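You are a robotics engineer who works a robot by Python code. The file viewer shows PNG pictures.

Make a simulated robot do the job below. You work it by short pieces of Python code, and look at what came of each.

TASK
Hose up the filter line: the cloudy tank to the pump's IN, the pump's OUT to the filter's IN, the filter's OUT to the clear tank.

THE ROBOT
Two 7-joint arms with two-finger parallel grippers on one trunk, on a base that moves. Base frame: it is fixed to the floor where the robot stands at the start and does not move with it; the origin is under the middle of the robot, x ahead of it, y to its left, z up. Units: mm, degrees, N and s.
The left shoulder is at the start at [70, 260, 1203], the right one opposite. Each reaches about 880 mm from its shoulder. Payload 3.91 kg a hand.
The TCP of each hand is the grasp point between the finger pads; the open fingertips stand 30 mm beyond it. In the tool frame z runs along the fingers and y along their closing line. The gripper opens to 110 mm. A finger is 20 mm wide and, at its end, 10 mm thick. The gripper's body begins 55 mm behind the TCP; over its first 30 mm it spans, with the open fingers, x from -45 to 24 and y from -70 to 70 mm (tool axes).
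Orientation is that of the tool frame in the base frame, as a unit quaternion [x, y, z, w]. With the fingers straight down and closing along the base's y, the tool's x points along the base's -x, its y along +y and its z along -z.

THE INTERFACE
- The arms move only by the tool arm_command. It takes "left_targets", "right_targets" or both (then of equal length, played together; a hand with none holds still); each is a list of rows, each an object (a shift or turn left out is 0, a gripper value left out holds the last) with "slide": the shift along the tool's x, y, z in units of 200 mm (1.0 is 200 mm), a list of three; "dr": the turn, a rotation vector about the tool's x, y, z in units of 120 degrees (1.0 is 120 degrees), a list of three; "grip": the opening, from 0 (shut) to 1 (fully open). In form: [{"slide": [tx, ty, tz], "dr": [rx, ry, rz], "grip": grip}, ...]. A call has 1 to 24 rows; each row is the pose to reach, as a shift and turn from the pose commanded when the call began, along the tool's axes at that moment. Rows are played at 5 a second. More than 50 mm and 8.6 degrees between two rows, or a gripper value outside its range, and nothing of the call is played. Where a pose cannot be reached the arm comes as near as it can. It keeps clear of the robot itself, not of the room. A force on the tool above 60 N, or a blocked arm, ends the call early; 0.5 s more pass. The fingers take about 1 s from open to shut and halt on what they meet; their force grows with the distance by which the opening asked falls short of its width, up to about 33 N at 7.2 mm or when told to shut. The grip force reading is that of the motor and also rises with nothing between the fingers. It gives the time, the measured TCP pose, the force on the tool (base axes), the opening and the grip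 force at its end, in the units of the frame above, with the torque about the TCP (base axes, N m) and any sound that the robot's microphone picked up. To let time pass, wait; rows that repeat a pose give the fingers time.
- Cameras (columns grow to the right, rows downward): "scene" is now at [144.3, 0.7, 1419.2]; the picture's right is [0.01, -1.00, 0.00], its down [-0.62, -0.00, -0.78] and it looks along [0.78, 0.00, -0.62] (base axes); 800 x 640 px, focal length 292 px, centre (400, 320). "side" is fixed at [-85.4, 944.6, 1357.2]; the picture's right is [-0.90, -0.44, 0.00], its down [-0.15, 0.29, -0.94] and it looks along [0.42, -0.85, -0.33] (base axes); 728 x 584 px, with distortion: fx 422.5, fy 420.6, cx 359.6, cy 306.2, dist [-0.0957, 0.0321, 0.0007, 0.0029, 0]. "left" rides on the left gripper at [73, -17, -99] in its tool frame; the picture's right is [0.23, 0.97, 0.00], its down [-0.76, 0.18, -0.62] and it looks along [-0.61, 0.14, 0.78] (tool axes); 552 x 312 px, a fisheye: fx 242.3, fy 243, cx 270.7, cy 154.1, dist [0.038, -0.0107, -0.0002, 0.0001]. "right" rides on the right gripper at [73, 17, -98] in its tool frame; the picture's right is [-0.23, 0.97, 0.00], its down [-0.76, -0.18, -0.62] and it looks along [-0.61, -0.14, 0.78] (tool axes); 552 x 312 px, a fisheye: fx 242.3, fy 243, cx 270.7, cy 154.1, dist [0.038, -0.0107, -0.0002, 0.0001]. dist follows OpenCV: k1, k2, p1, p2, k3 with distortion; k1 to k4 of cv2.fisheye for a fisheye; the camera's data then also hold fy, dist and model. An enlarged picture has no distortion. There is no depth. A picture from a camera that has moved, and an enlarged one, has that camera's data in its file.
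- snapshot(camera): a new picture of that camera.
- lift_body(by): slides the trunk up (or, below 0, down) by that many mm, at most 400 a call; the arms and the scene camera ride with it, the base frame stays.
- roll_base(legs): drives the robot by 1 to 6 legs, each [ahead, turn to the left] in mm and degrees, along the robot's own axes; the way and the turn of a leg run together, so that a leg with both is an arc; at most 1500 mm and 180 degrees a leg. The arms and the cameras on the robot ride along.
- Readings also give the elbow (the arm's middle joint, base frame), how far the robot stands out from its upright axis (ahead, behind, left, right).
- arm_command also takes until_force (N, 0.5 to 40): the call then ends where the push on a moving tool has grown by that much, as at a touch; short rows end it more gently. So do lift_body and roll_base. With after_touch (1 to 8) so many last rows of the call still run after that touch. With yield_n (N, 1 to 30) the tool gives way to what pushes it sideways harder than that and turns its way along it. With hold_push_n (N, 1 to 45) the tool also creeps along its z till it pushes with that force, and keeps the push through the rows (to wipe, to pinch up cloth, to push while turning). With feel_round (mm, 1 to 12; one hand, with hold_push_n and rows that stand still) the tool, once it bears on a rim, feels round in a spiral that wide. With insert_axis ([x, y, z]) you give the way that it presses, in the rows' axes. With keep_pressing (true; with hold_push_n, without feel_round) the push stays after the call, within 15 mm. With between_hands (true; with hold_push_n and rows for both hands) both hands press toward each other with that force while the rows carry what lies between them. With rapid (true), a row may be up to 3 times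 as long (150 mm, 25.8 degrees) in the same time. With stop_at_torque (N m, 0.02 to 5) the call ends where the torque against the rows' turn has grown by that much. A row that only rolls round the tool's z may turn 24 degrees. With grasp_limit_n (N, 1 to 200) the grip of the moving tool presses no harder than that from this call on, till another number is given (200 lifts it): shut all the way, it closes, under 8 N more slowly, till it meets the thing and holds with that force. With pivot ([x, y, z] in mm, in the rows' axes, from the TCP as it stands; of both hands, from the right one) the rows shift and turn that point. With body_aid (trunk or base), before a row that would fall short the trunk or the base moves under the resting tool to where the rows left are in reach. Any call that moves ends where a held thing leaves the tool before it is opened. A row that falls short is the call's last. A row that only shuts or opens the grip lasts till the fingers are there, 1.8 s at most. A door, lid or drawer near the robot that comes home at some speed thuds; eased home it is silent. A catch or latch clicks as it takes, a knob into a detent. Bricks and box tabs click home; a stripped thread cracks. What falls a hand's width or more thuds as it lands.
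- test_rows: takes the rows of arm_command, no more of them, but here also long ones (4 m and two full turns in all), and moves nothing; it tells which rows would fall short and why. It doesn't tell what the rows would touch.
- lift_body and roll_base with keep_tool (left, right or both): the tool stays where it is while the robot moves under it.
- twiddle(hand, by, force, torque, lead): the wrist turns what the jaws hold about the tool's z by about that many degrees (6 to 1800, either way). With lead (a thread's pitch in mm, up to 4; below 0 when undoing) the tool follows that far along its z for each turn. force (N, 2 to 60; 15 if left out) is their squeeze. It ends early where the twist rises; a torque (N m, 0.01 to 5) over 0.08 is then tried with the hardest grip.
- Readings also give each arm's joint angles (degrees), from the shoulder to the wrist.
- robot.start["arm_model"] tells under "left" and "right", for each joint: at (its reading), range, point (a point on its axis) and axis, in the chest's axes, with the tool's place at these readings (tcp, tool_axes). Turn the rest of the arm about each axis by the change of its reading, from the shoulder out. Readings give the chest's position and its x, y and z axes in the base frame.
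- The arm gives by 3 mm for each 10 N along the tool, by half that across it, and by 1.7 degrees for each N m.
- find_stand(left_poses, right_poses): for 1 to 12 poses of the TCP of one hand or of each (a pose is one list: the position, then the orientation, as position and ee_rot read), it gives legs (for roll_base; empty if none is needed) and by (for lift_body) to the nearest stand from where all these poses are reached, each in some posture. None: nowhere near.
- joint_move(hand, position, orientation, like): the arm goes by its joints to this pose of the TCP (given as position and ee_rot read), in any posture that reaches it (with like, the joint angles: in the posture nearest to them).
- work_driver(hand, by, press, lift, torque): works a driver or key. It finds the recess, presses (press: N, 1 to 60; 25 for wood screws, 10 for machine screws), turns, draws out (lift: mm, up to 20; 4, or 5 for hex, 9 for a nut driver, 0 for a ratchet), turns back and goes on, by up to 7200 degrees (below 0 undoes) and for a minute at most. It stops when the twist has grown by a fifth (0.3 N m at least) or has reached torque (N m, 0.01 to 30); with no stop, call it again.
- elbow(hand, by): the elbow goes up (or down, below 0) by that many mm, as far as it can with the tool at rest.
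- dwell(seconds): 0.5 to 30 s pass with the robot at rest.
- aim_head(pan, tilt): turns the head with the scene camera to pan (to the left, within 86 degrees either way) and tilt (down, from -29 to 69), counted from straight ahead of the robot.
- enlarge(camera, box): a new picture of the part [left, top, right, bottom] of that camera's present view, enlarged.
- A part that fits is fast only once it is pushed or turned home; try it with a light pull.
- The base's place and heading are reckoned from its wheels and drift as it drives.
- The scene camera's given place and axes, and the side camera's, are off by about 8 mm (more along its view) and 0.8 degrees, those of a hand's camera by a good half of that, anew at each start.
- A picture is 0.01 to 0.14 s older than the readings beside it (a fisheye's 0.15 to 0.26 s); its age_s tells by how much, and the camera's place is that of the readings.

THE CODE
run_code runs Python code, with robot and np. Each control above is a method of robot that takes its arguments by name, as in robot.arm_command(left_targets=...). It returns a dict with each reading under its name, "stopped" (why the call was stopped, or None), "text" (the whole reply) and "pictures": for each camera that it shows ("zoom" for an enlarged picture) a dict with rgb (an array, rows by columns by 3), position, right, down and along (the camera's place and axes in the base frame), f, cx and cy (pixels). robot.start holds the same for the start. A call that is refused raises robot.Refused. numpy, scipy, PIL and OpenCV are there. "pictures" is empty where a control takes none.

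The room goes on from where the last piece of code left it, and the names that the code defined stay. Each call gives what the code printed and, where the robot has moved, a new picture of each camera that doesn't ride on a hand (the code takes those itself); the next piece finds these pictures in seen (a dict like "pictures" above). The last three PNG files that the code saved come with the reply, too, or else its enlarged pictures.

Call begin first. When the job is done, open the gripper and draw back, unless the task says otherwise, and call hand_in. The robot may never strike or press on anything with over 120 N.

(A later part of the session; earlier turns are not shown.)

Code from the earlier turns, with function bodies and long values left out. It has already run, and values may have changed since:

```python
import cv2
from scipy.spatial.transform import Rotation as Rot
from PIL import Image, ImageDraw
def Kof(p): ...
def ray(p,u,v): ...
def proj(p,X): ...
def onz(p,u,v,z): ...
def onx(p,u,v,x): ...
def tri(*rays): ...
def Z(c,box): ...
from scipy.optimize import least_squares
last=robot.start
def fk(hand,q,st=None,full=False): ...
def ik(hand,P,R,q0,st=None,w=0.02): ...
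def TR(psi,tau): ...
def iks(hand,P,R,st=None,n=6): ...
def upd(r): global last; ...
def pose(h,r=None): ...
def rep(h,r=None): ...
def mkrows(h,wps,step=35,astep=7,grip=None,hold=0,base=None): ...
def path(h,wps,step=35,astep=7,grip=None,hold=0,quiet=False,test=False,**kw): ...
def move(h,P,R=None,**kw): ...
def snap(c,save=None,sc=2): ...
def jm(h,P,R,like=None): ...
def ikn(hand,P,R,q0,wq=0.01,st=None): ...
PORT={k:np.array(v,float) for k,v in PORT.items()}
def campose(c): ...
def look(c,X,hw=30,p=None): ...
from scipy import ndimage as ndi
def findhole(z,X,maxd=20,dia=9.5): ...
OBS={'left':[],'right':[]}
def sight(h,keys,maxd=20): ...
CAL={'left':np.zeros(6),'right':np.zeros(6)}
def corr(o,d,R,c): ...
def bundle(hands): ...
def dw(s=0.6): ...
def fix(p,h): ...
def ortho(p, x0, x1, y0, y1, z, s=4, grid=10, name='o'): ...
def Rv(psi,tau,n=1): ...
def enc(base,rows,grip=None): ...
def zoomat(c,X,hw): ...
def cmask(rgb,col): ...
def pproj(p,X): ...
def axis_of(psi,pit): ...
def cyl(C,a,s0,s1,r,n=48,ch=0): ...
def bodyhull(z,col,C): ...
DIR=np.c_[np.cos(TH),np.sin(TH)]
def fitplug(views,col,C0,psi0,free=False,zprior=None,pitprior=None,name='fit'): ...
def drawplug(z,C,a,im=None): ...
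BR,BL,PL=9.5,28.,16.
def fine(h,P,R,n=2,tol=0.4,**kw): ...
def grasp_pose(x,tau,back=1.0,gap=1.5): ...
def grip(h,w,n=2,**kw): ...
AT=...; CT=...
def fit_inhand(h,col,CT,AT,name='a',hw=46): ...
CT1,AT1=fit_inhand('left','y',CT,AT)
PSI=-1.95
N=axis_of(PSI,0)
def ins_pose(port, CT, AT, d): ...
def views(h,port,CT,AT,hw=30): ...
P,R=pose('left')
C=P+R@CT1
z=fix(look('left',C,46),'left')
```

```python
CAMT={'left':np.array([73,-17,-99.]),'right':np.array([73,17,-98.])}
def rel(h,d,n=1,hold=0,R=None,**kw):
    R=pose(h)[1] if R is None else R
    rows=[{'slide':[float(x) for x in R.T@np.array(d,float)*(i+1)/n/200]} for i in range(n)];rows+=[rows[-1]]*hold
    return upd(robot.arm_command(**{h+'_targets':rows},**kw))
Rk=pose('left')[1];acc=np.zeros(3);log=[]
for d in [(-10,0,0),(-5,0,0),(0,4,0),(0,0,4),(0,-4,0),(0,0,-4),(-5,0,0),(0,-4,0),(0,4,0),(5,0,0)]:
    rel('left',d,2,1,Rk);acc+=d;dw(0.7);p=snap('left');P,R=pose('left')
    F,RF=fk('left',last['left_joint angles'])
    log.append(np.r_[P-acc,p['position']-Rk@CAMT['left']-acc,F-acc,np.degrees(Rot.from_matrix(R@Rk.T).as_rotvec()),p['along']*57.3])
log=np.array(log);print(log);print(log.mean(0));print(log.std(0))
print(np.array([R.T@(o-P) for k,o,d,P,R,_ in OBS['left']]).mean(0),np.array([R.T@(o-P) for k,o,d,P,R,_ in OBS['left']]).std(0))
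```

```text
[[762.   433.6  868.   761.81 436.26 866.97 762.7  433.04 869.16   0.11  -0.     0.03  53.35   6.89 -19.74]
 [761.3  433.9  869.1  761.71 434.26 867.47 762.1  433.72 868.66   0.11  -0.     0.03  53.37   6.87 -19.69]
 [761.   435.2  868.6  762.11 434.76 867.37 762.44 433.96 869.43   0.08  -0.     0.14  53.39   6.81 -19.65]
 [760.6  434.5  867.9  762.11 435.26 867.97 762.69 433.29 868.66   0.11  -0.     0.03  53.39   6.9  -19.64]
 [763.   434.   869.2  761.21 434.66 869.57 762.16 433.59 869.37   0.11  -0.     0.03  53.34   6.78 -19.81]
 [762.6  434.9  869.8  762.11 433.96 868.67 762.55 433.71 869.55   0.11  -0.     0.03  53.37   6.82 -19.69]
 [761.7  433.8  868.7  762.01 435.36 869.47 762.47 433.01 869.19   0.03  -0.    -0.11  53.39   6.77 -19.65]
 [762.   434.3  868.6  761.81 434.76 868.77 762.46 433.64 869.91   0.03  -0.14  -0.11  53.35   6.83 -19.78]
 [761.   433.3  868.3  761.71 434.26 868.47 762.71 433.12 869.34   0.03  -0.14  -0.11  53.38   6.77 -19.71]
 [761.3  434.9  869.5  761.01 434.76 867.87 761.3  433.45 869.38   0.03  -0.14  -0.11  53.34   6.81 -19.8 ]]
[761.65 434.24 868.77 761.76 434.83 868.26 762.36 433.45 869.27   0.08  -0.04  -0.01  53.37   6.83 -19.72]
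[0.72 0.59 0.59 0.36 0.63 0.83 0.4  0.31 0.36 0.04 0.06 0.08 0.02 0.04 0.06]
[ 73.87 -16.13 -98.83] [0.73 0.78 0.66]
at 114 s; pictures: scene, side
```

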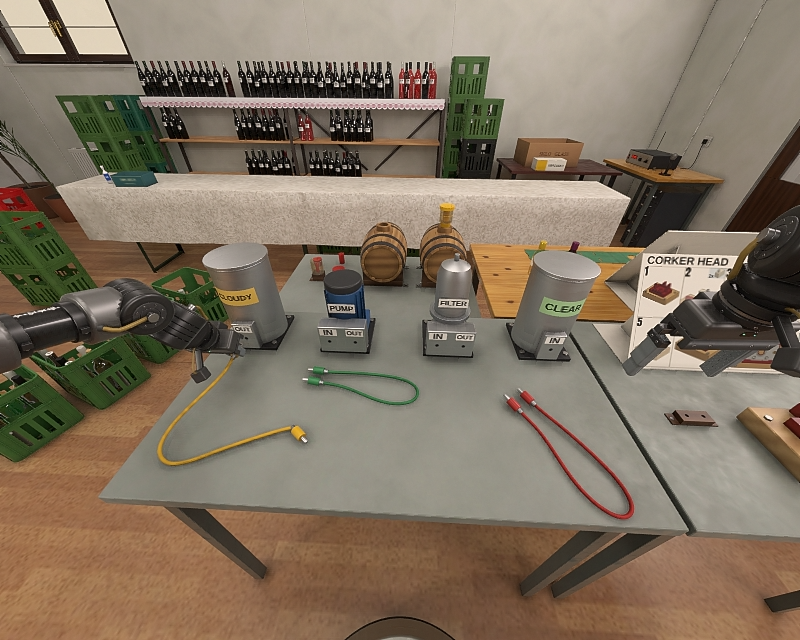

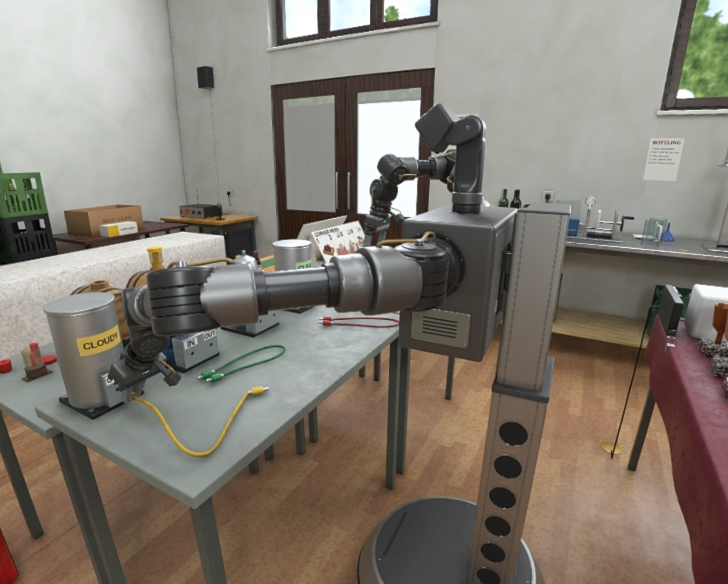

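```python
CAMT={'left':np.array([73.6,-16.4,-98.7]),'right':np.array([73.4,16.7,-98.4])}
OBS['left']=[(k,(o+P+R@CAMT['left'])/2,d,P,R,M) for k,o,d,P,R,M in OBS['left']]
bundle(['left'])
CAMR={'left':Rot.from_matrix(np.array([R.T@M for k,o,d,P,R,M in OBS['left']])).mean().as_matrix()}
print(CAMR)
EST={}
def meas(h):
    p=snap(h);P,R=pose(h)
    if h in CAMR:
        Rc=np.array([p['right'],p['down'],p['along']]).T@CAMR[h].T
        R=Rot.from_matrix(np.array([R,Rc])).mean().as_matrix()
    return (P+p['position']-R@CAMT[h])/2,R
def fix(p,h,PR=None):
    P,R=PR or EST.get(h) or meas(h);c=CAL[h]
    M=R@Rot.from_rotvec(np.radians(c[3:])).as_matrix()@CAMR[h]
    q=dict(p);q['position']=P+R@(CAMT[h]+c[:3]);q['right'],q['down'],q['along']=M.T
    return q
def step_to(h,P,R,step=6,hold=1,**kw):
    # short move from the estimated pose
    rows=mkrows(h,[(P,R)],step,3,hold=hold,base=EST[h])
    r=upd(robot.arm_command(**{h+'_targets':enc(EST[h],rows)},**kw));EST[h]=(np.array(P,float),R)
    return r
def settle(h,n=4,back=None):
    # average the readings over a few tiny steps along 'back'
    dw(.7);P,R=meas(h);back=-R[:,2] if back is None else back;Ps=[P];Rs=[R];acc=np.zeros(3)
    for i in range(n):
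        d=back*(2 if i<n/2 else -2);rel(h,d,1,1,R);acc+=d;dw(.6);p,r=meas(h);Ps.append(p-acc);Rs.append(r)
    EST[h]=(np.mean(Ps,0)+acc,Rot.from_matrix(np.array(Rs)).mean().as_matrix());print('est',EST[h][0],'sd',np.std(Ps,0))
EST['left']=(np.array([761.9,434.2,868.7])+acc,Rot.from_rotvec(np.radians([.08,-.04,-.01])).as_matrix()@Rk)
import inspect
def fit_inhand(h,col,CT,AT,name='a',hw=46,sp=1.0,sa=1.5):
    P,R=EST[h];C=P+R@CT
    z=fix(look(h,C,hw),h)
    m=ndi.binary_opening(cmask(z['rgb'],col),iterations=2)
    A=R@AT;pred=np.zeros(m.shape,np.uint8);cv2.fillConvexPoly(pred,cv2.convexHull(np.round(pproj(z,cyl(C,A,-12,14,8))).astype(np.int32)),1)
    lab,n=ndi.label(m);cnt=[((lab==i)&(pred>0)).sum() for i in range(1,n+1)];mm=lab==(1+int(np.argmax(cnt)))
    ys,xs=np.nonzero(mm);hull=cv2.convexHull(np.c_[xs,ys].astype(np.float32))[:,0]
    s=z['f']/((C-z['position'])@z['along']);sup=(hull@DIR.T).max(0)
    th0=np.degrees(np.arctan2(AT[2],-AT[0]))
    def mk(x):
        t=np.radians(x[3]);return np.array(x[:3]),np.array([-np.cos(t),0,np.sin(t)])
    def f(x):
        ct,at=mk(x);d=((pproj(z,cyl(P+R@ct,R@at,-BL/2,BL/2,BR,ch=.7))@DIR.T).max(0)-sup-.5)/s
        d=np.where(d>0,np.sqrt(np.log1p((d/.12)**2)),d/.12)
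        return np.r_[d,(x[0]-CT[0])/sp,x[1]/1.0,(x[2]-CT[2])/sp,(x[3]-th0)/sa]
    best=None
    for dz in(0,-1.5,1.5):
        r=least_squares(f,[CT[0]+dz,0,CT[2]+dz,th0])
        if best is None or r.cost<best.cost: best=r
    ct,at=mk(best.x);print('in hand',best.x,'prior',CT,round(th0,1),'cost',round(best.cost,1))
    Image.fromarray(drawplug(z,P+R@ct,R@at)).save(name+'.png')
    return ct,at
CT1,AT1=fit_inhand('left','y',CT,AT)
def views(h,port,CT,AT,hw=30):
    P,R=EST[h];C=P+R@CT;A=R@AT;tip=C+30*A;e=tip-PORT[port]
    print('tip depth %.1f lateral %.1f up %.1f'%(e@N,e@np.cross([0,0,1],N),e[2]))
    ims=[]
    for c in('scene','side'):
        z=zoomat(c,PORT[port]-N*12,hw);ims.append(cv2.resize(z['rgb'],(600,480)))
    z=fix(look(h,C,46),h);im=drawplug(z,C,A)
    cv2.polylines(im,[cv2.convexHull(np.round(pproj(z,cyl(PORT[port],N,0,0,4.6))).astype(np.int32))],True,(255,0,0),1)
    ims.append(cv2.resize(im,(480,480)))
    Image.fromarray(np.concatenate(ims,1)).save('v.png')
step_to('left',*ins_pose('C',CT1,AT1,-12));dw();views('left','C',CT1,AT1)
```

```text
left [ 2.83 -3.83 -0.2  -0.27 -0.09 -0.06] [0.82 0.7  1.01 0.07 0.13 0.07]
C [810.41 431.92 850.41] [0.75 0.74 1.  ]
FI [792.16 -88.16 850.2 ] [0.89 0.79 1.07]
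FO [ 788.12 -157.69  851.35] [1.68 1.   1.29]
PI [802.16 202.59 850.45] [0.49 0.71 1.02]
PO [799.89 132.62 850.58] [0.53 0.77 1.02]
[('C', 0.3), ('PI', 0.9), ('C', 0.4), ('PI', 0.6), ('C', 0.3), ('PI', 0.4), ('PI', 2.3), ('FI', 2.7), ('C', 0.5), ('PI', 0.4), ('PO', 0.3), ('C', 0.9), ('PI', 1.1), ('PO', 1.1), ('C', 0.3), ('PI', 0.4), ('PO', 0.3), ('FI', 0.7), ('PI', 0.6), ('PI', 1.2), ('PO', 1.2), ('FI', 0.9), ('FO', 0.7), ('PI', 0.5), ('PO', 0.5), ('FI', 0.5), ('FO', 0.2), ('PI', 0.1), ('PO', 0.5), ('FI', 1.2), ('FO', 0.6), ('PI', 0.4), ('PO', 0.1), ('FI', 0.1), ('FO', 0.5), ('PI', 0.9), ('FI', 0.9), ('C', 0.6), ('PI', 0.0), ('PO', 0.2), ('PI', 0.2), ('C', 1.3), ('C', 0.2), ('PI', 0.4), ('PO', 0.3)]
{'left': array([[ 0.23, -0.76, -0.61],
       [ 0.97,  0.18,  0.14],
       [ 0.  , -0.62,  0.78]])}
in hand [-1.    0.91 23.31 31.82] prior [-2.02  0.96 22.89] 30.2 cost 57.3
tip depth -12.0 lateral 0.0 up 0.0
at 115 s; pictures: scene, side, a.png, v.png
```

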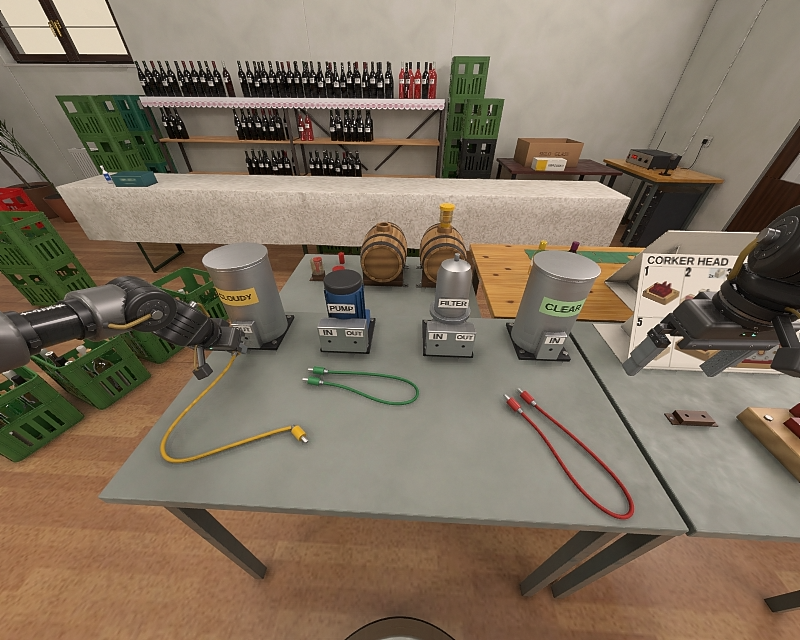

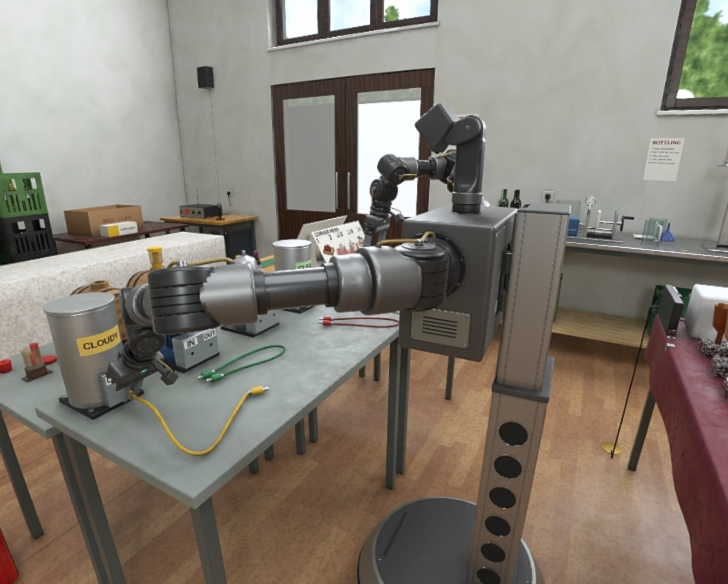

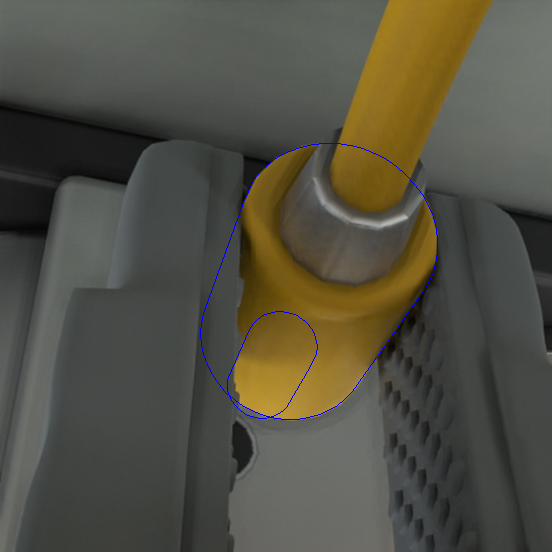

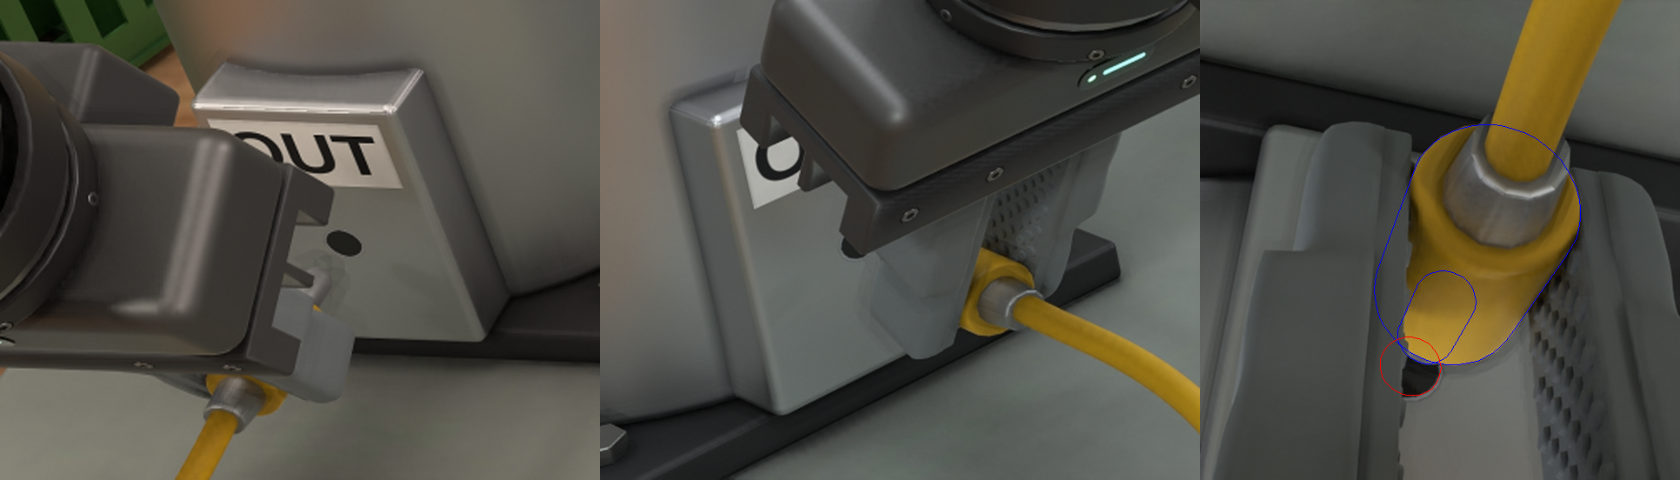

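```python
LAT=np.cross([0,0,1.],N)
def push(h,port,CT,AT,ds,fmax=12,off=(0,0)):
    for d in ds:
        P,R=ins_pose(port,CT,AT,d);P=P+LAT*off[0]+np.array([0,0,off[1]])
        r=step_to(h,P,R,step=2,hold=3)
        p,rr=meas(h);e=p+rr@(CT+30*AT)-PORT[port];F=np.array(r.get(h+'_mean force',r[h+'_ft_force']))
        snd=[l for l in r['text'].split('\n') if 'sound' in l.lower() or 'click' in l.lower() or 'heard' in l.lower()]
        print('cmd %.1f meas d %.1f lat %.1f up %.1f  F ax %.1f lat %.1f z %.1f'%(d,e@N,e@LAT,e[2],F@N,F@LAT,F[2]),r[h+'_wrist_torque'],r[h+'_grip_width'],r['stopped'],snd)
        if r['stopped'] or np.linalg.norm(F)>fmax: break
    return r
r=push('left','C',CT1,AT1,[-4,-1,1,3,5,7,9,11,13,15],fmax=8)
views('left','C',CT1,AT1)
```

```text
cmd -4.0 meas d -4.6 lat -0.5 up 0.6  F ax 0.1 lat 0.2 z -0.2 [0.01, -0.03, 0.02] 17.3 None []
cmd -1.0 meas d -2.3 lat -0.5 up -0.5  F ax -0.2 lat 0.2 z -0.5 [0.02, 0.01, 0.01] 17.3 None []
cmd 1.0 meas d 1.5 lat -0.2 up -0.6  F ax -0.5 lat 0.1 z -0.2 [-0.01, 0.0, 0.01] 17.3 None []
cmd 3.0 meas d 2.2 lat 0.6 up 0.1  F ax 0.0 lat -0.1 z -0.0 [0.0, -0.03, 0.0] 17.3 None []
cmd 5.0 meas d 4.7 lat 0.1 up -0.8  F ax -0.6 lat -0.9 z -0.2 [-0.03, 0.02, -0.07] 17.3 None []
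cmd 7.0 meas d 5.5 lat -1.0 up -0.7  F ax -2.5 lat -1.7 z -1.1 [0.0, 0.12, -0.08] 17.3 None []
cmd 9.0 meas d 6.9 lat -1.1 up -0.8  F ax -4.3 lat -1.6 z -0.3 [-0.05, 0.05, -0.06] 17.3 None []
cmd 11.0 meas d 9.1 lat -0.8 up -0.2  F ax -3.4 lat -0.8 z -0.9 [-0.01, 0.12, -0.07] 17.3 None []
cmd 13.0 meas d 10.9 lat 0.2 up 0.1  F ax -4.5 lat -1.3 z -1.6 [-0.04, 0.14, -0.05] 17.3 None []
cmd 15.0 meas d 11.8 lat -0.6 up -0.3  F ax -7.1 lat -2.1 z -1.3 [-0.04, 0.18, -0.06] 17.3 None []
tip depth 15.0 lateral 0.0 up 0.0
at 125 s; pictures: scene, side, v.png
```

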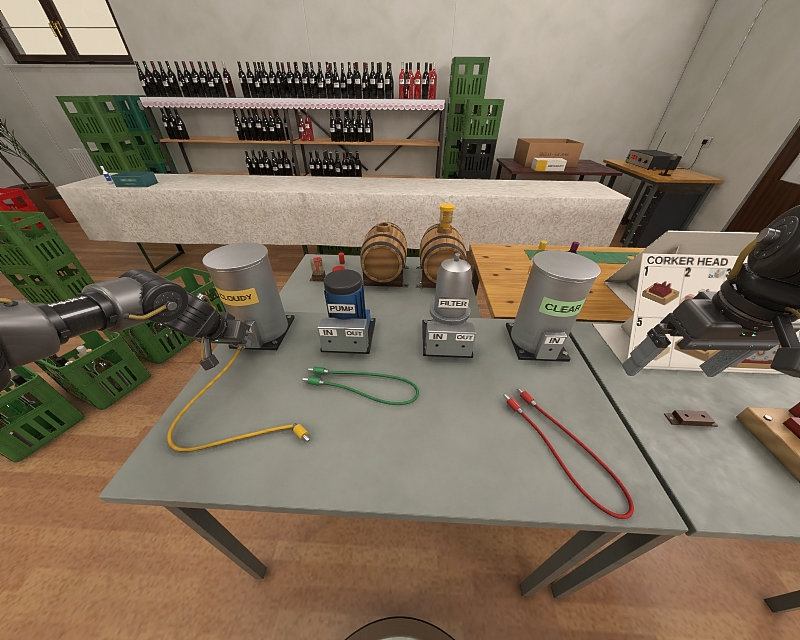

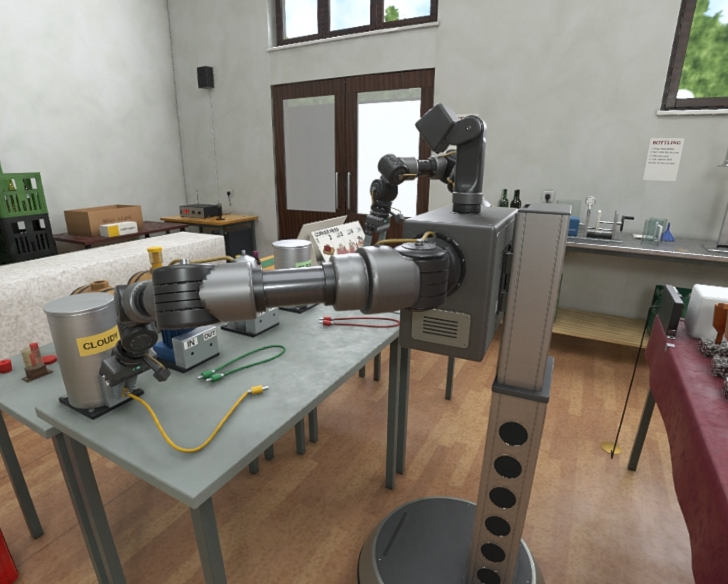

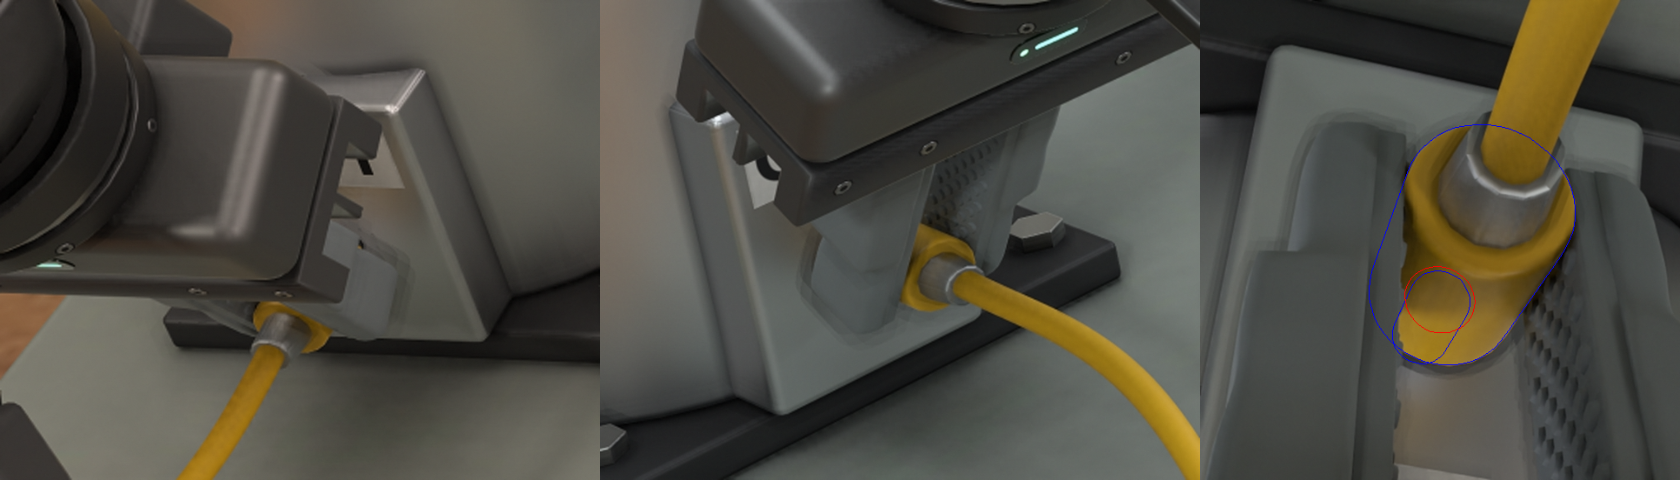

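```python
r=push('left','C',CT1,AT1,[16.5,18,19.5,21,22.5,24,25.5],fmax=20,off=(-0.4,-0.2))
print(r['text'])
views('left','C',CT1,AT1)
```

```text
cmd 16.5 meas d 12.5 lat -0.8 up -0.4  F ax -8.5 lat -1.5 z 0.0 [-0.04, 0.14, -0.05] 17.3 None []
cmd 18.0 meas d 12.6 lat -1.0 up -0.4  F ax -10.9 lat -1.6 z 0.3 [-0.02, 0.19, -0.09] 17.3 None []
cmd 19.5 meas d 13.6 lat -0.9 up -0.5  F ax -12.6 lat -2.1 z 0.7 [-0.03, 0.22, -0.14] 17.3 None []
cmd 21.0 meas d 16.8 lat -0.4 up -0.7  F ax -9.7 lat -0.6 z 0.3 [0.0, 0.18, -0.01] 17.3 None ['heard: snap']
cmd 22.5 meas d 17.4 lat -0.4 up -0.5  F ax -10.8 lat -0.7 z 0.2 [-0.01, 0.21, -0.04] 17.3 None []
cmd 24.0 meas d 16.8 lat -0.4 up -0.9  F ax -13.6 lat -1.9 z 0.3 [-0.06, 0.25, -0.09] 17.3 None []
cmd 25.5 meas d 17.6 lat -0.3 up -0.4  F ax -17.8 lat -3.0 z 0.9 [-0.07, 0.38, -0.09] 17.3 None []
t: 131.4
left_position: [784.9, 431.6, 869.3]
left_ee_rot: [0.018, 0.964, -0.007, 0.266]
left_ft_force: [-18.5, -3.0, -0.2]
left_mean force: [-17.88, -2.42, 0.95]
left_wrist_torque: [-0.07, 0.38, -0.09]
left_grip_width: 17.3
left_gripper_force: 32.4
left_joint angles: [90.4, 43.7, -107.8, 67.1, -45.4, -4.7, 112.8]
left_elbow: [435.3, 501.4, 1159.3]
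right_position: [517.1, -400.9, 1082.0]
right_ee_rot: [0.0, 0.996, 0.002, 0.089]
right_ft_force: [-0.1, -0.8, -1.1]
right_mean force: [-0.12, 0.18, -0.13]
right_wrist_torque: [-0.02, 0.02, 0.01]
right_grip_width: 110.1
right_gripper_force: 0.1
right_joint angles: [143.5, 56.0, -127.9, 121.1, -77.9, 19.5, 149.3]
right_elbow: [295.5, -563.6, 1342.9]
left joints allow a turn about the tool's z of: [300.0, -340.0]
trunk travel left (down, up): [-678.0, 262.0]
robot x, y, heading: [71.4, 0.9, 0.2]
stands out: [739.0, 284.0, 574.0, 641.0]
chest position: [68.0, 0.1, 1168.2]
chest axes: [[1.0, 0.0005, 0.0022], [-0.0005, 1.0, 0.0004], [-0.0022, -0.0004, 1.0]]
head pan, tilt: [0.3, 38.6]
tip depth 25.5 lateral -0.4 up -0.2
at 131 s; pictures: scene, side, v.png
```

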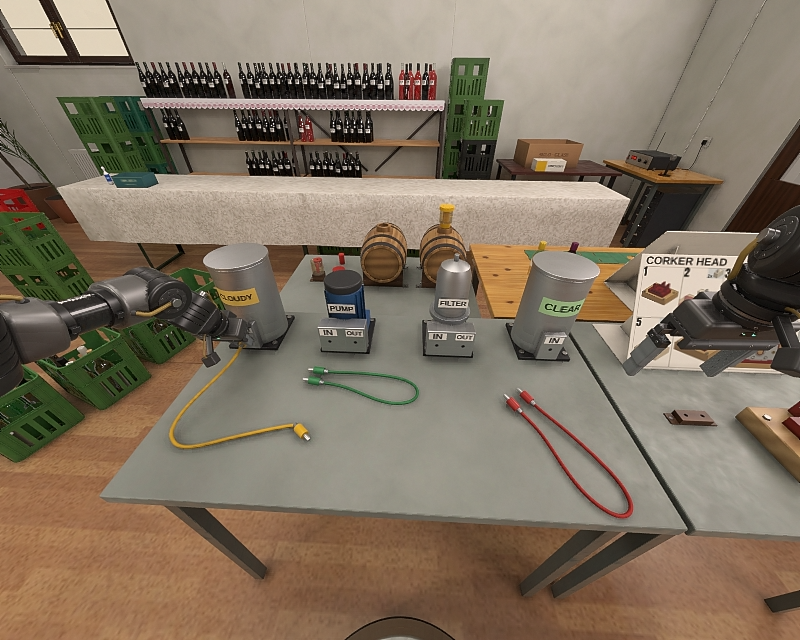

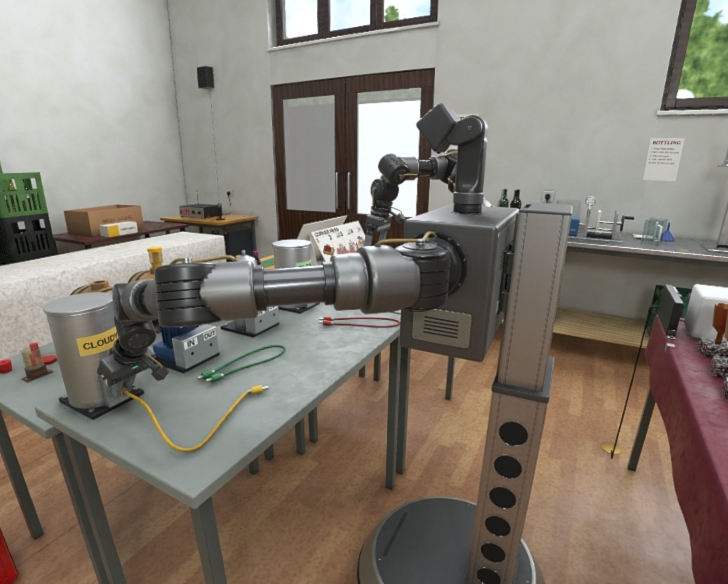

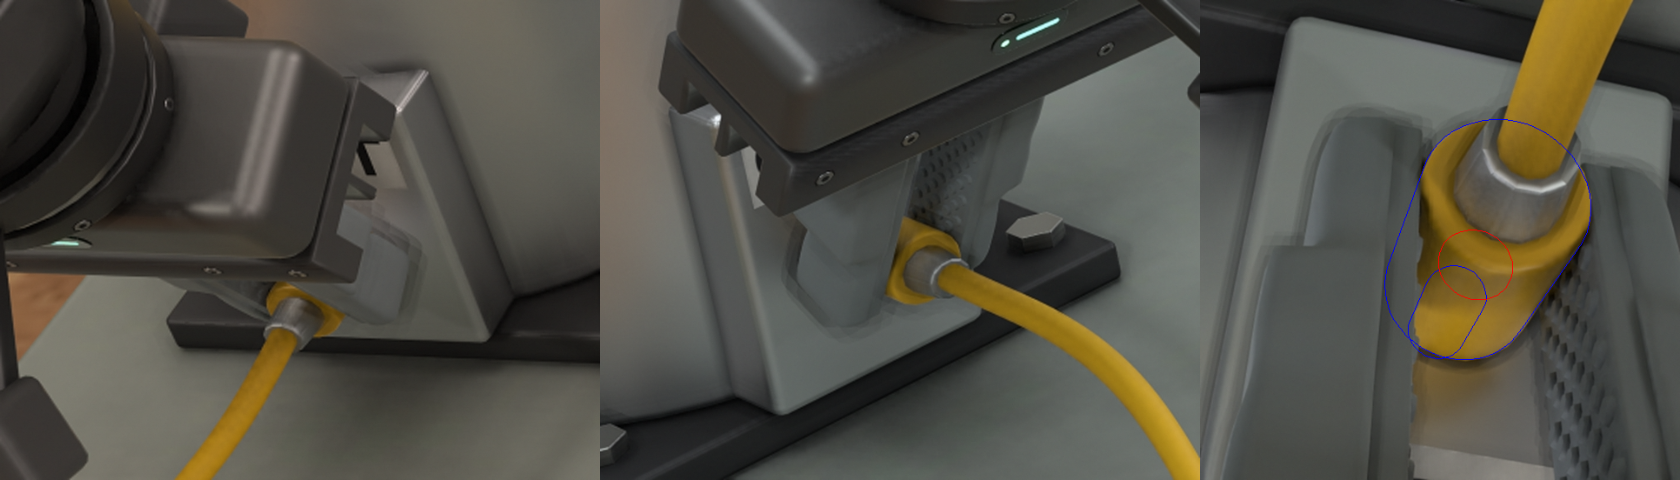

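```python
r=push('left','C',CT1,AT1,[20,17,15.5,14.5,17.3],fmax=20,off=(-0.4,-0.2))
grip('left',36,2)
P,R=EST['left']
move('left',P-R[:,2]*45-N*5,R,step=10);move('left',[700,400,940],TR(-2,25));EST.pop('left');dw()
z=zoomat('scene',PORT['C'],30);Image.fromarray(z['rgb']).save('a.png')
z=zoomat('side',PORT['C'],30);Image.fromarray(z['rgb']).save('b.png')
```

```text
cmd 20.0 meas d 17.6 lat -0.2 up -0.9  F ax -7.5 lat 0.0 z 0.2 [0.04, 0.23, -0.04] 17.3 None []
cmd 17.0 meas d 17.6 lat -0.6 up -1.0  F ax -0.5 lat -0.5 z -0.5 [0.04, 0.07, -0.04] 17.3 None []
cmd 15.5 meas d 17.3 lat -0.5 up -0.4  F ax 3.9 lat 0.7 z -1.3 [0.05, -0.02, -0.01] 17.3 None []
cmd 14.5 meas d 17.5 lat -0.5 up -0.8  F ax 6.3 lat 0.7 z -1.2 [0.03, -0.03, 0.03] 17.3 None []
cmd 17.3 meas d 17.8 lat -0.2 up -0.9  F ax 0.2 lat -0.1 z -1.5 [0.05, 0.05, -0.01] 17.3 None []
left t 137.8 stop None p [784.8 431.2 868.8] z [ 0.53 -0.02 -0.85] y [ 0.04  1.   -0.  ] F [0.0, 0.1, -1.0] w 35.4 gf 0.0 q [  91.   45. -109.   69.  -44.   -6.  114.]
left t 139.2 stop None p [756.7 433.9 908.7] z [ 0.53 -0.02 -0.85] y [ 0.03  1.   -0.01] F [-0.5, -0.5, -0.4] w 35.4 gf 0.0 q [  96.   50. -107.   80.  -50.   -9.  117.]
left t 140.3 stop None p [700.  398.4 941.2] z [ 0.42 -0.01 -0.91] y [0.04 1.   0.01] F [-0.8, -0.2, 0.9] w 35.4 gf 0.0 q [ 103.   51. -108.   93.  -63.   -8.  129.]
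at 141 s; pictures: scene, side, a.png, b.png
```

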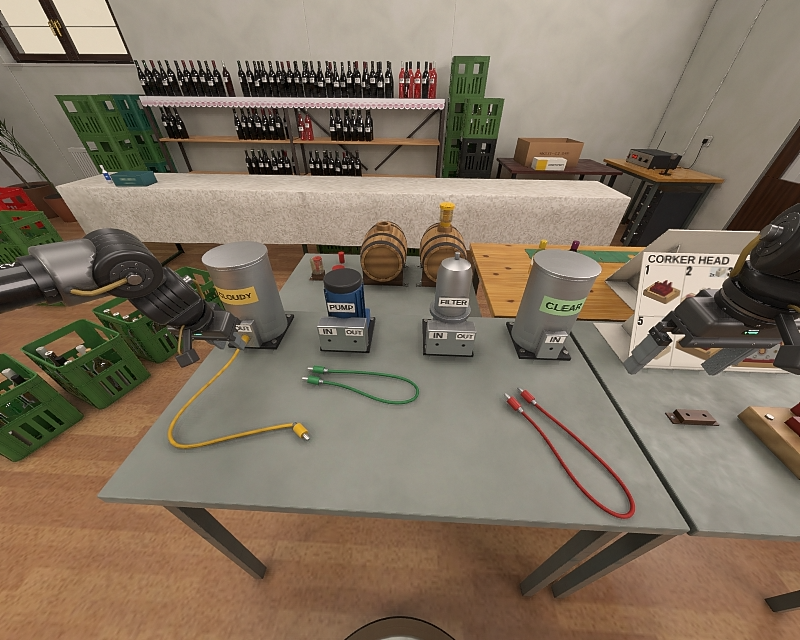

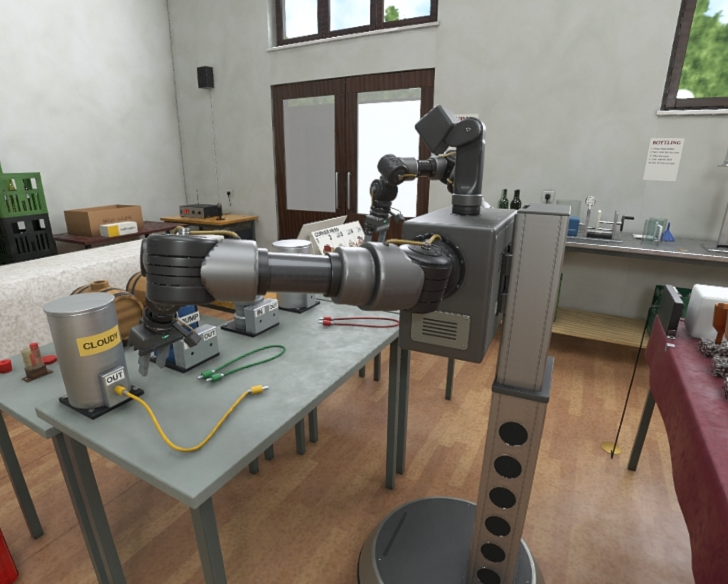

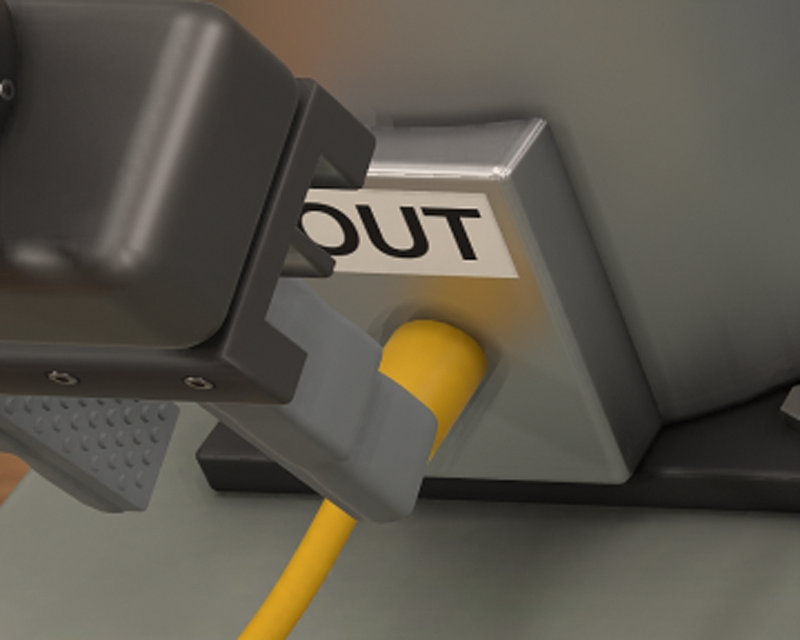

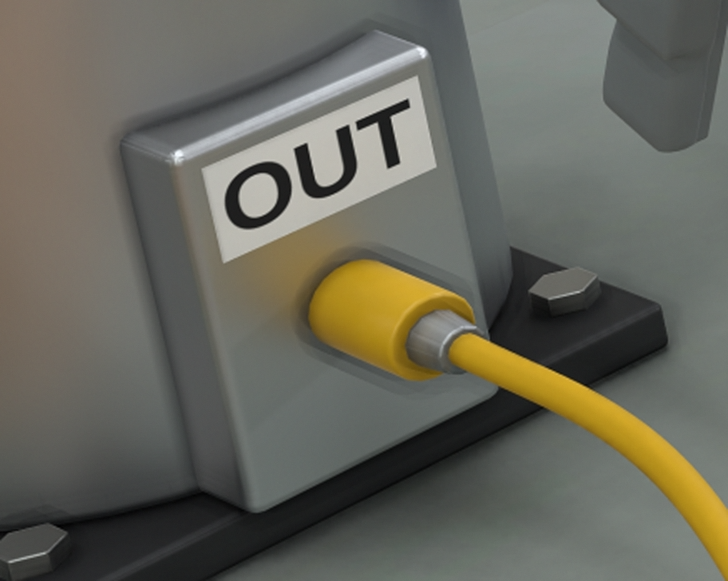

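```python
def hview(h,X,hw=70):
    dw(.8);EST.pop(h,None);return fix(look(h,np.array(X,float),hw),h)
move('left',[690,235,900],TR(-2,10),grip=70)
V=[hview('left',[715,222,811])]
move('left',[710,235,890],TR(-90,5))
V.append(hview('left',[715,222,811]))
g1=fitplug(V,'g',[733,222,811],90,name='a');g2=fitplug(V,'g',[697,226,811],90,name='b')
```

```text
left t 142.4 stop None p [689.  235.3 900.3] z [ 0.18 -0.01 -0.98] y [ 0.03  1.   -0.  ] F [-0.1, -0.2, 0.8] w 69.4 gf 0.1 q [  97.   28. -105.   85.  -73.   -1.  146.]
left t 146.2 stop None p [709.7 236.2 888.1] z [-0.   -0.09 -1.  ] y [ 1. -0. -0.] F [0.1, -0.2, 1.0] w 69.4 gf 0.0 q [ 102.   20. -123.   68.  -62.   24.   51.]
plug [734.89 220.51 808.3   81.79   0.58] med res 0.10894716500412412
plug [698.33 224.52 809.87  82.92   7.4 ] med res 0.10621152815713718
at 147 s; pictures: scene, side, a.png, b.png
```

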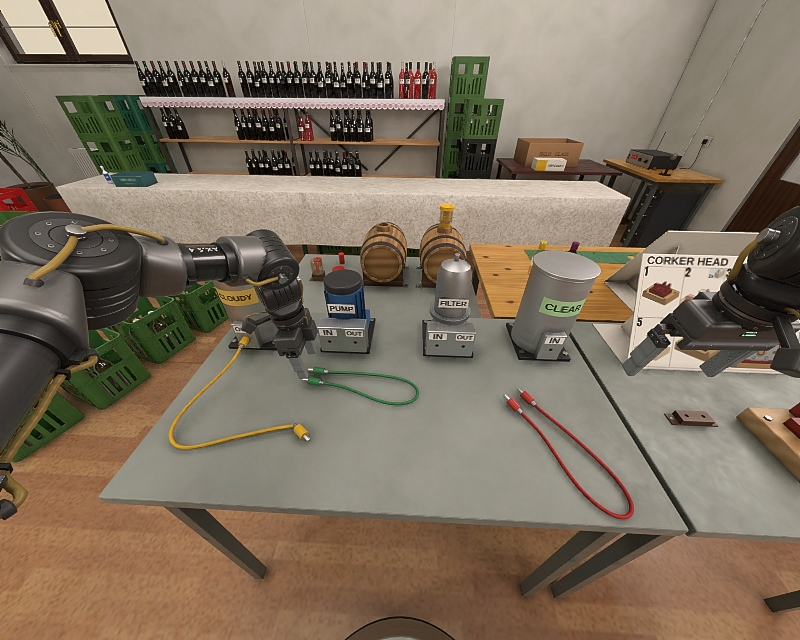

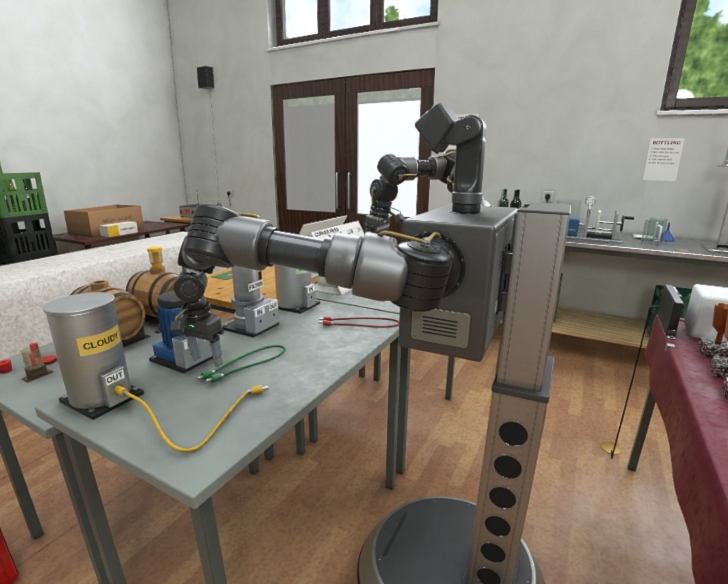

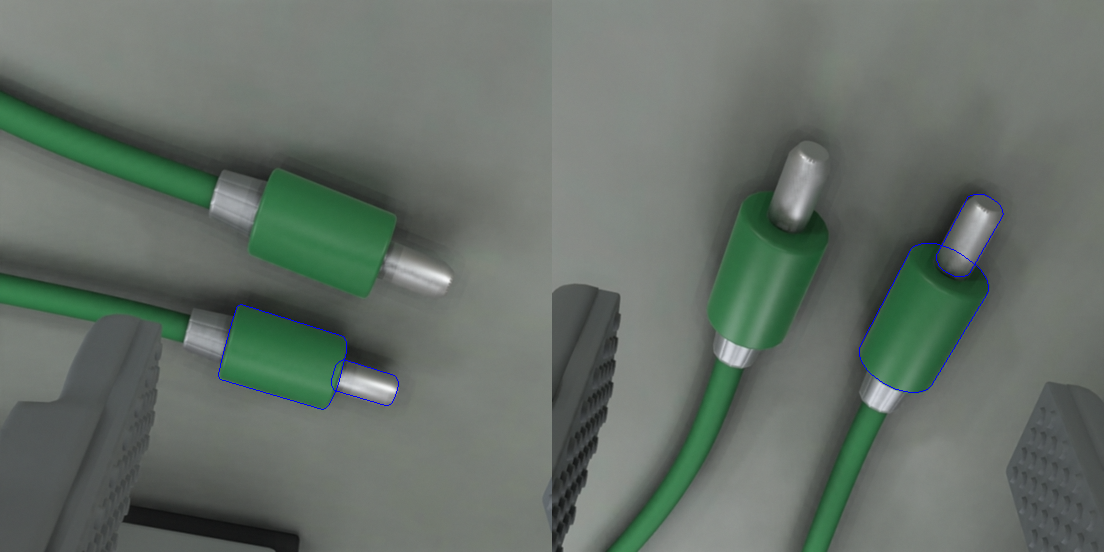

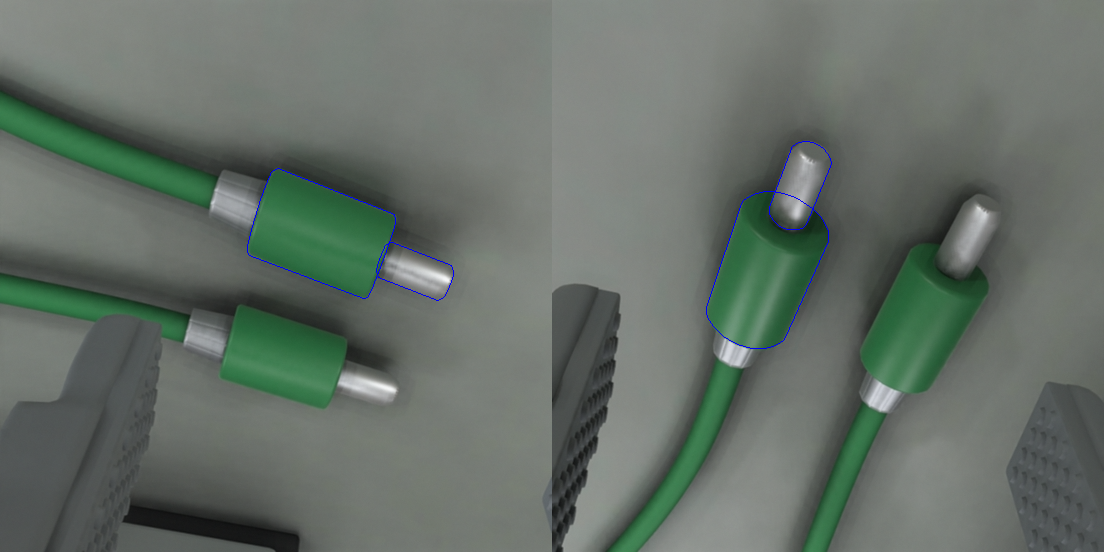

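```python
ZT=799.8
RG=TR(g2[3]-180,0);G=np.array([g2[0],g2[1],ZT+32.])
wps=[(G+[0,0,25],RG),(G,RG),(G+[-5,-10,50],RG),([685,150,890],TR(-135,0)),([690,90,880],TR(-190,0)),([690,90,833],TR(-190,0))]
r=path('left',wps,test=True)
if 'every row' in r['text']:
    move('left',G+[0,0,27],RG,grip=27,hold=3);settle('left',2,np.array([0,0,1.]))
    step_to('left',G+[0,0,22],RG);r=step_to('left',G,RG,step=4,until_force=5);rep('left')
    if not r['stopped']: grip('left',0,3)
    dw();snap('left','L')
```

```text
every row is in reach
left t 148.2 stop None p [697.5 225.3 860.2] z [-0.  0. -1.] y [ 0.99 -0.13 -0.  ] F [0.2, 0.1, -0.5] w 26.8 gf 0.1 q [ 101.   16. -128.   71.  -60.   21.   50.]
est [697.33 225.31 859.74] sd [0.27 0.26 0.7 ]
left t 153.6 stop None p [699.1 223.  832.4] z [-0.  0. -1.] y [ 0.99 -0.13 -0.  ] F [0.5, 0.4, 0.4] w 26.8 gf 0.1 q [  98.   16. -126.   68.  -61.   18.   48.]
left t 154.8 stop None p [699.2 222.8 832.3] z [-0.  0. -1.] y [ 0.99 -0.13 -0.  ] F [0.3, -0.2, 0.3] w 17.6 gf 32.8 q [  98.   16. -126.   68.  -61.   19.   48.]
at 155 s; pictures: scene, side, L.png
```

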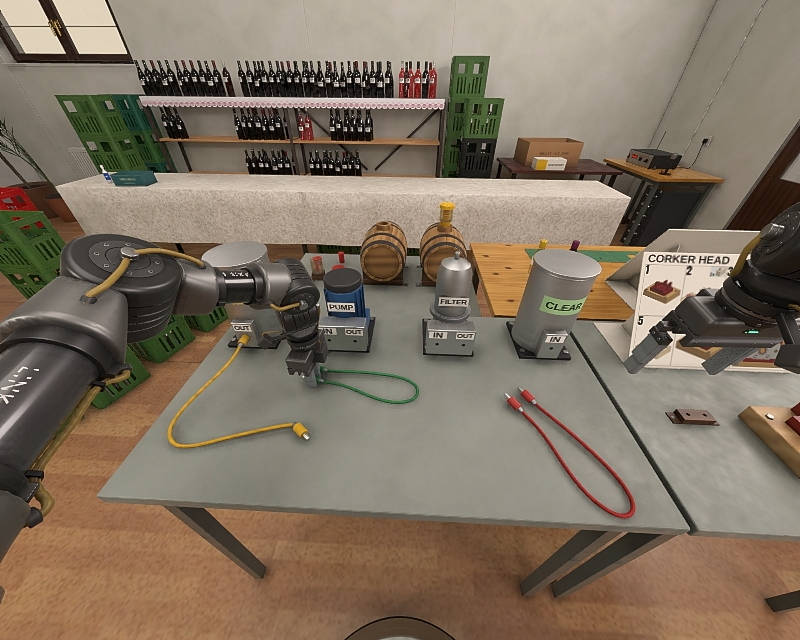

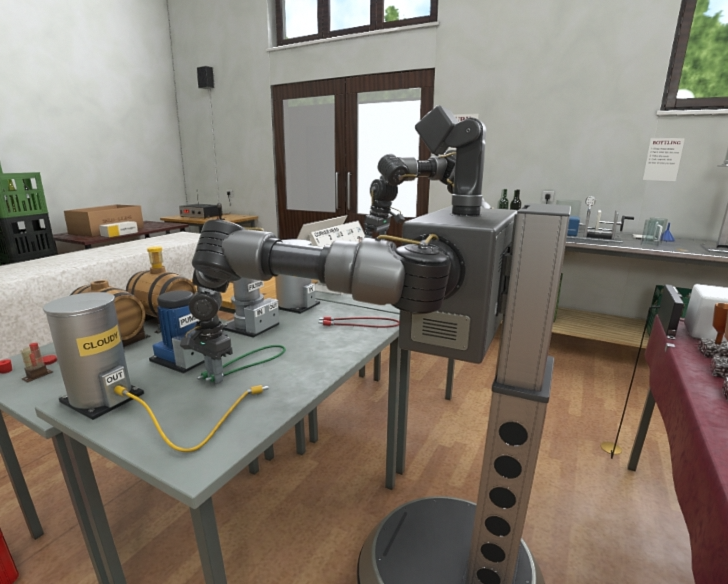

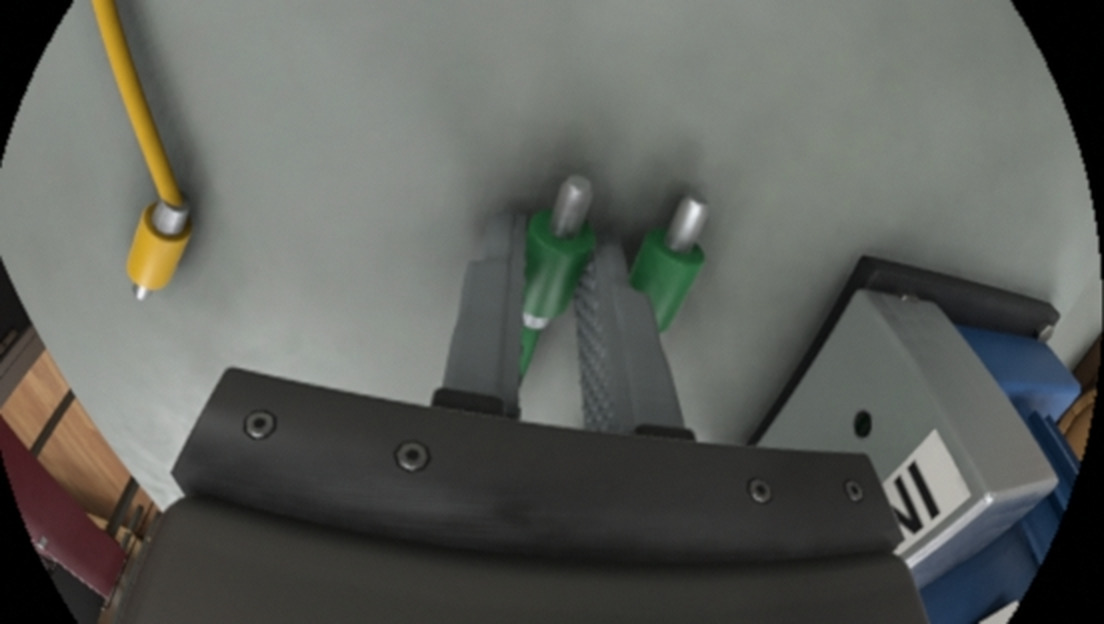

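```python
EST.pop('left')
path('left',[([692,215,880],RG),([660,150,930],TR(-125,0)),([650,90,950],TR(-150,0))],step=15,astep=4);dw()
```

```text
left t 159.6 stop None p [649.7  89.9 947.7] z [ 0.  0. -1.] y [ 0.5  -0.86 -0.  ] F [0.1, 0.1, -0.8] w 17.6 gf 33.5 q [ 113.    5. -123.   82.  -62.   26.   18.]
at 160 s; pictures: scene, side
```

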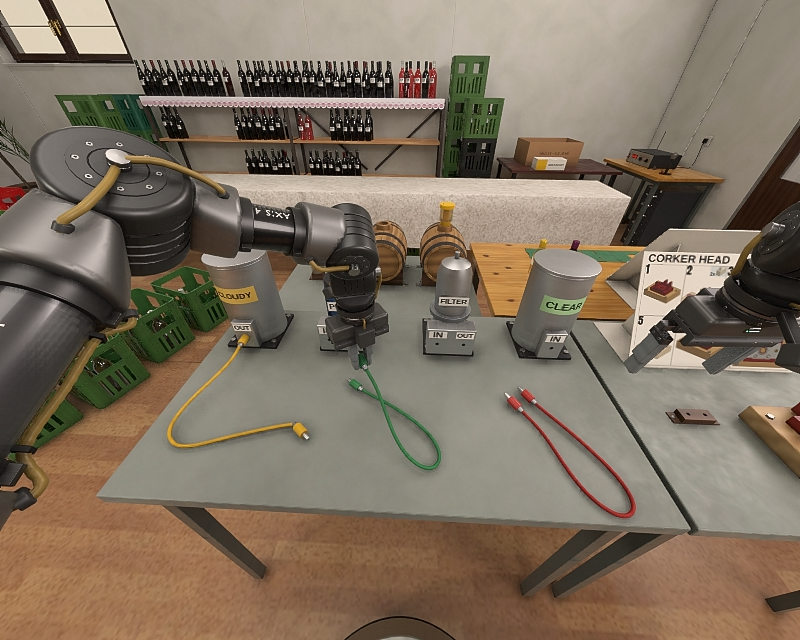

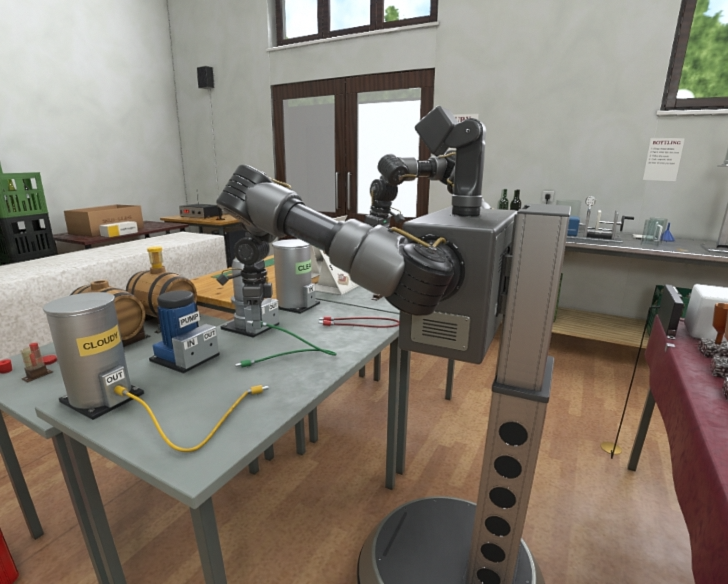

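```python
wps=[([670,30,950],TR(-165,0)),([680,-10,950],TR(-185,0))]
r=path('left',wps,test=True)
if 'every row' in r['text']:
    path('left',wps,step=12,astep=4);dw()
```

```text
every row is in reach
left t 163.1 stop None p [678.7  -8.7 950.6] z [ 0. -0. -1.] y [-0.09 -1.   -0.  ] F [-0.4, 0.3, -0.5] w 17.6 gf 32.6 q [ 110.  -14. -129.   58.  -61.   39.  -20.]
at 164 s; pictures: scene, side
```

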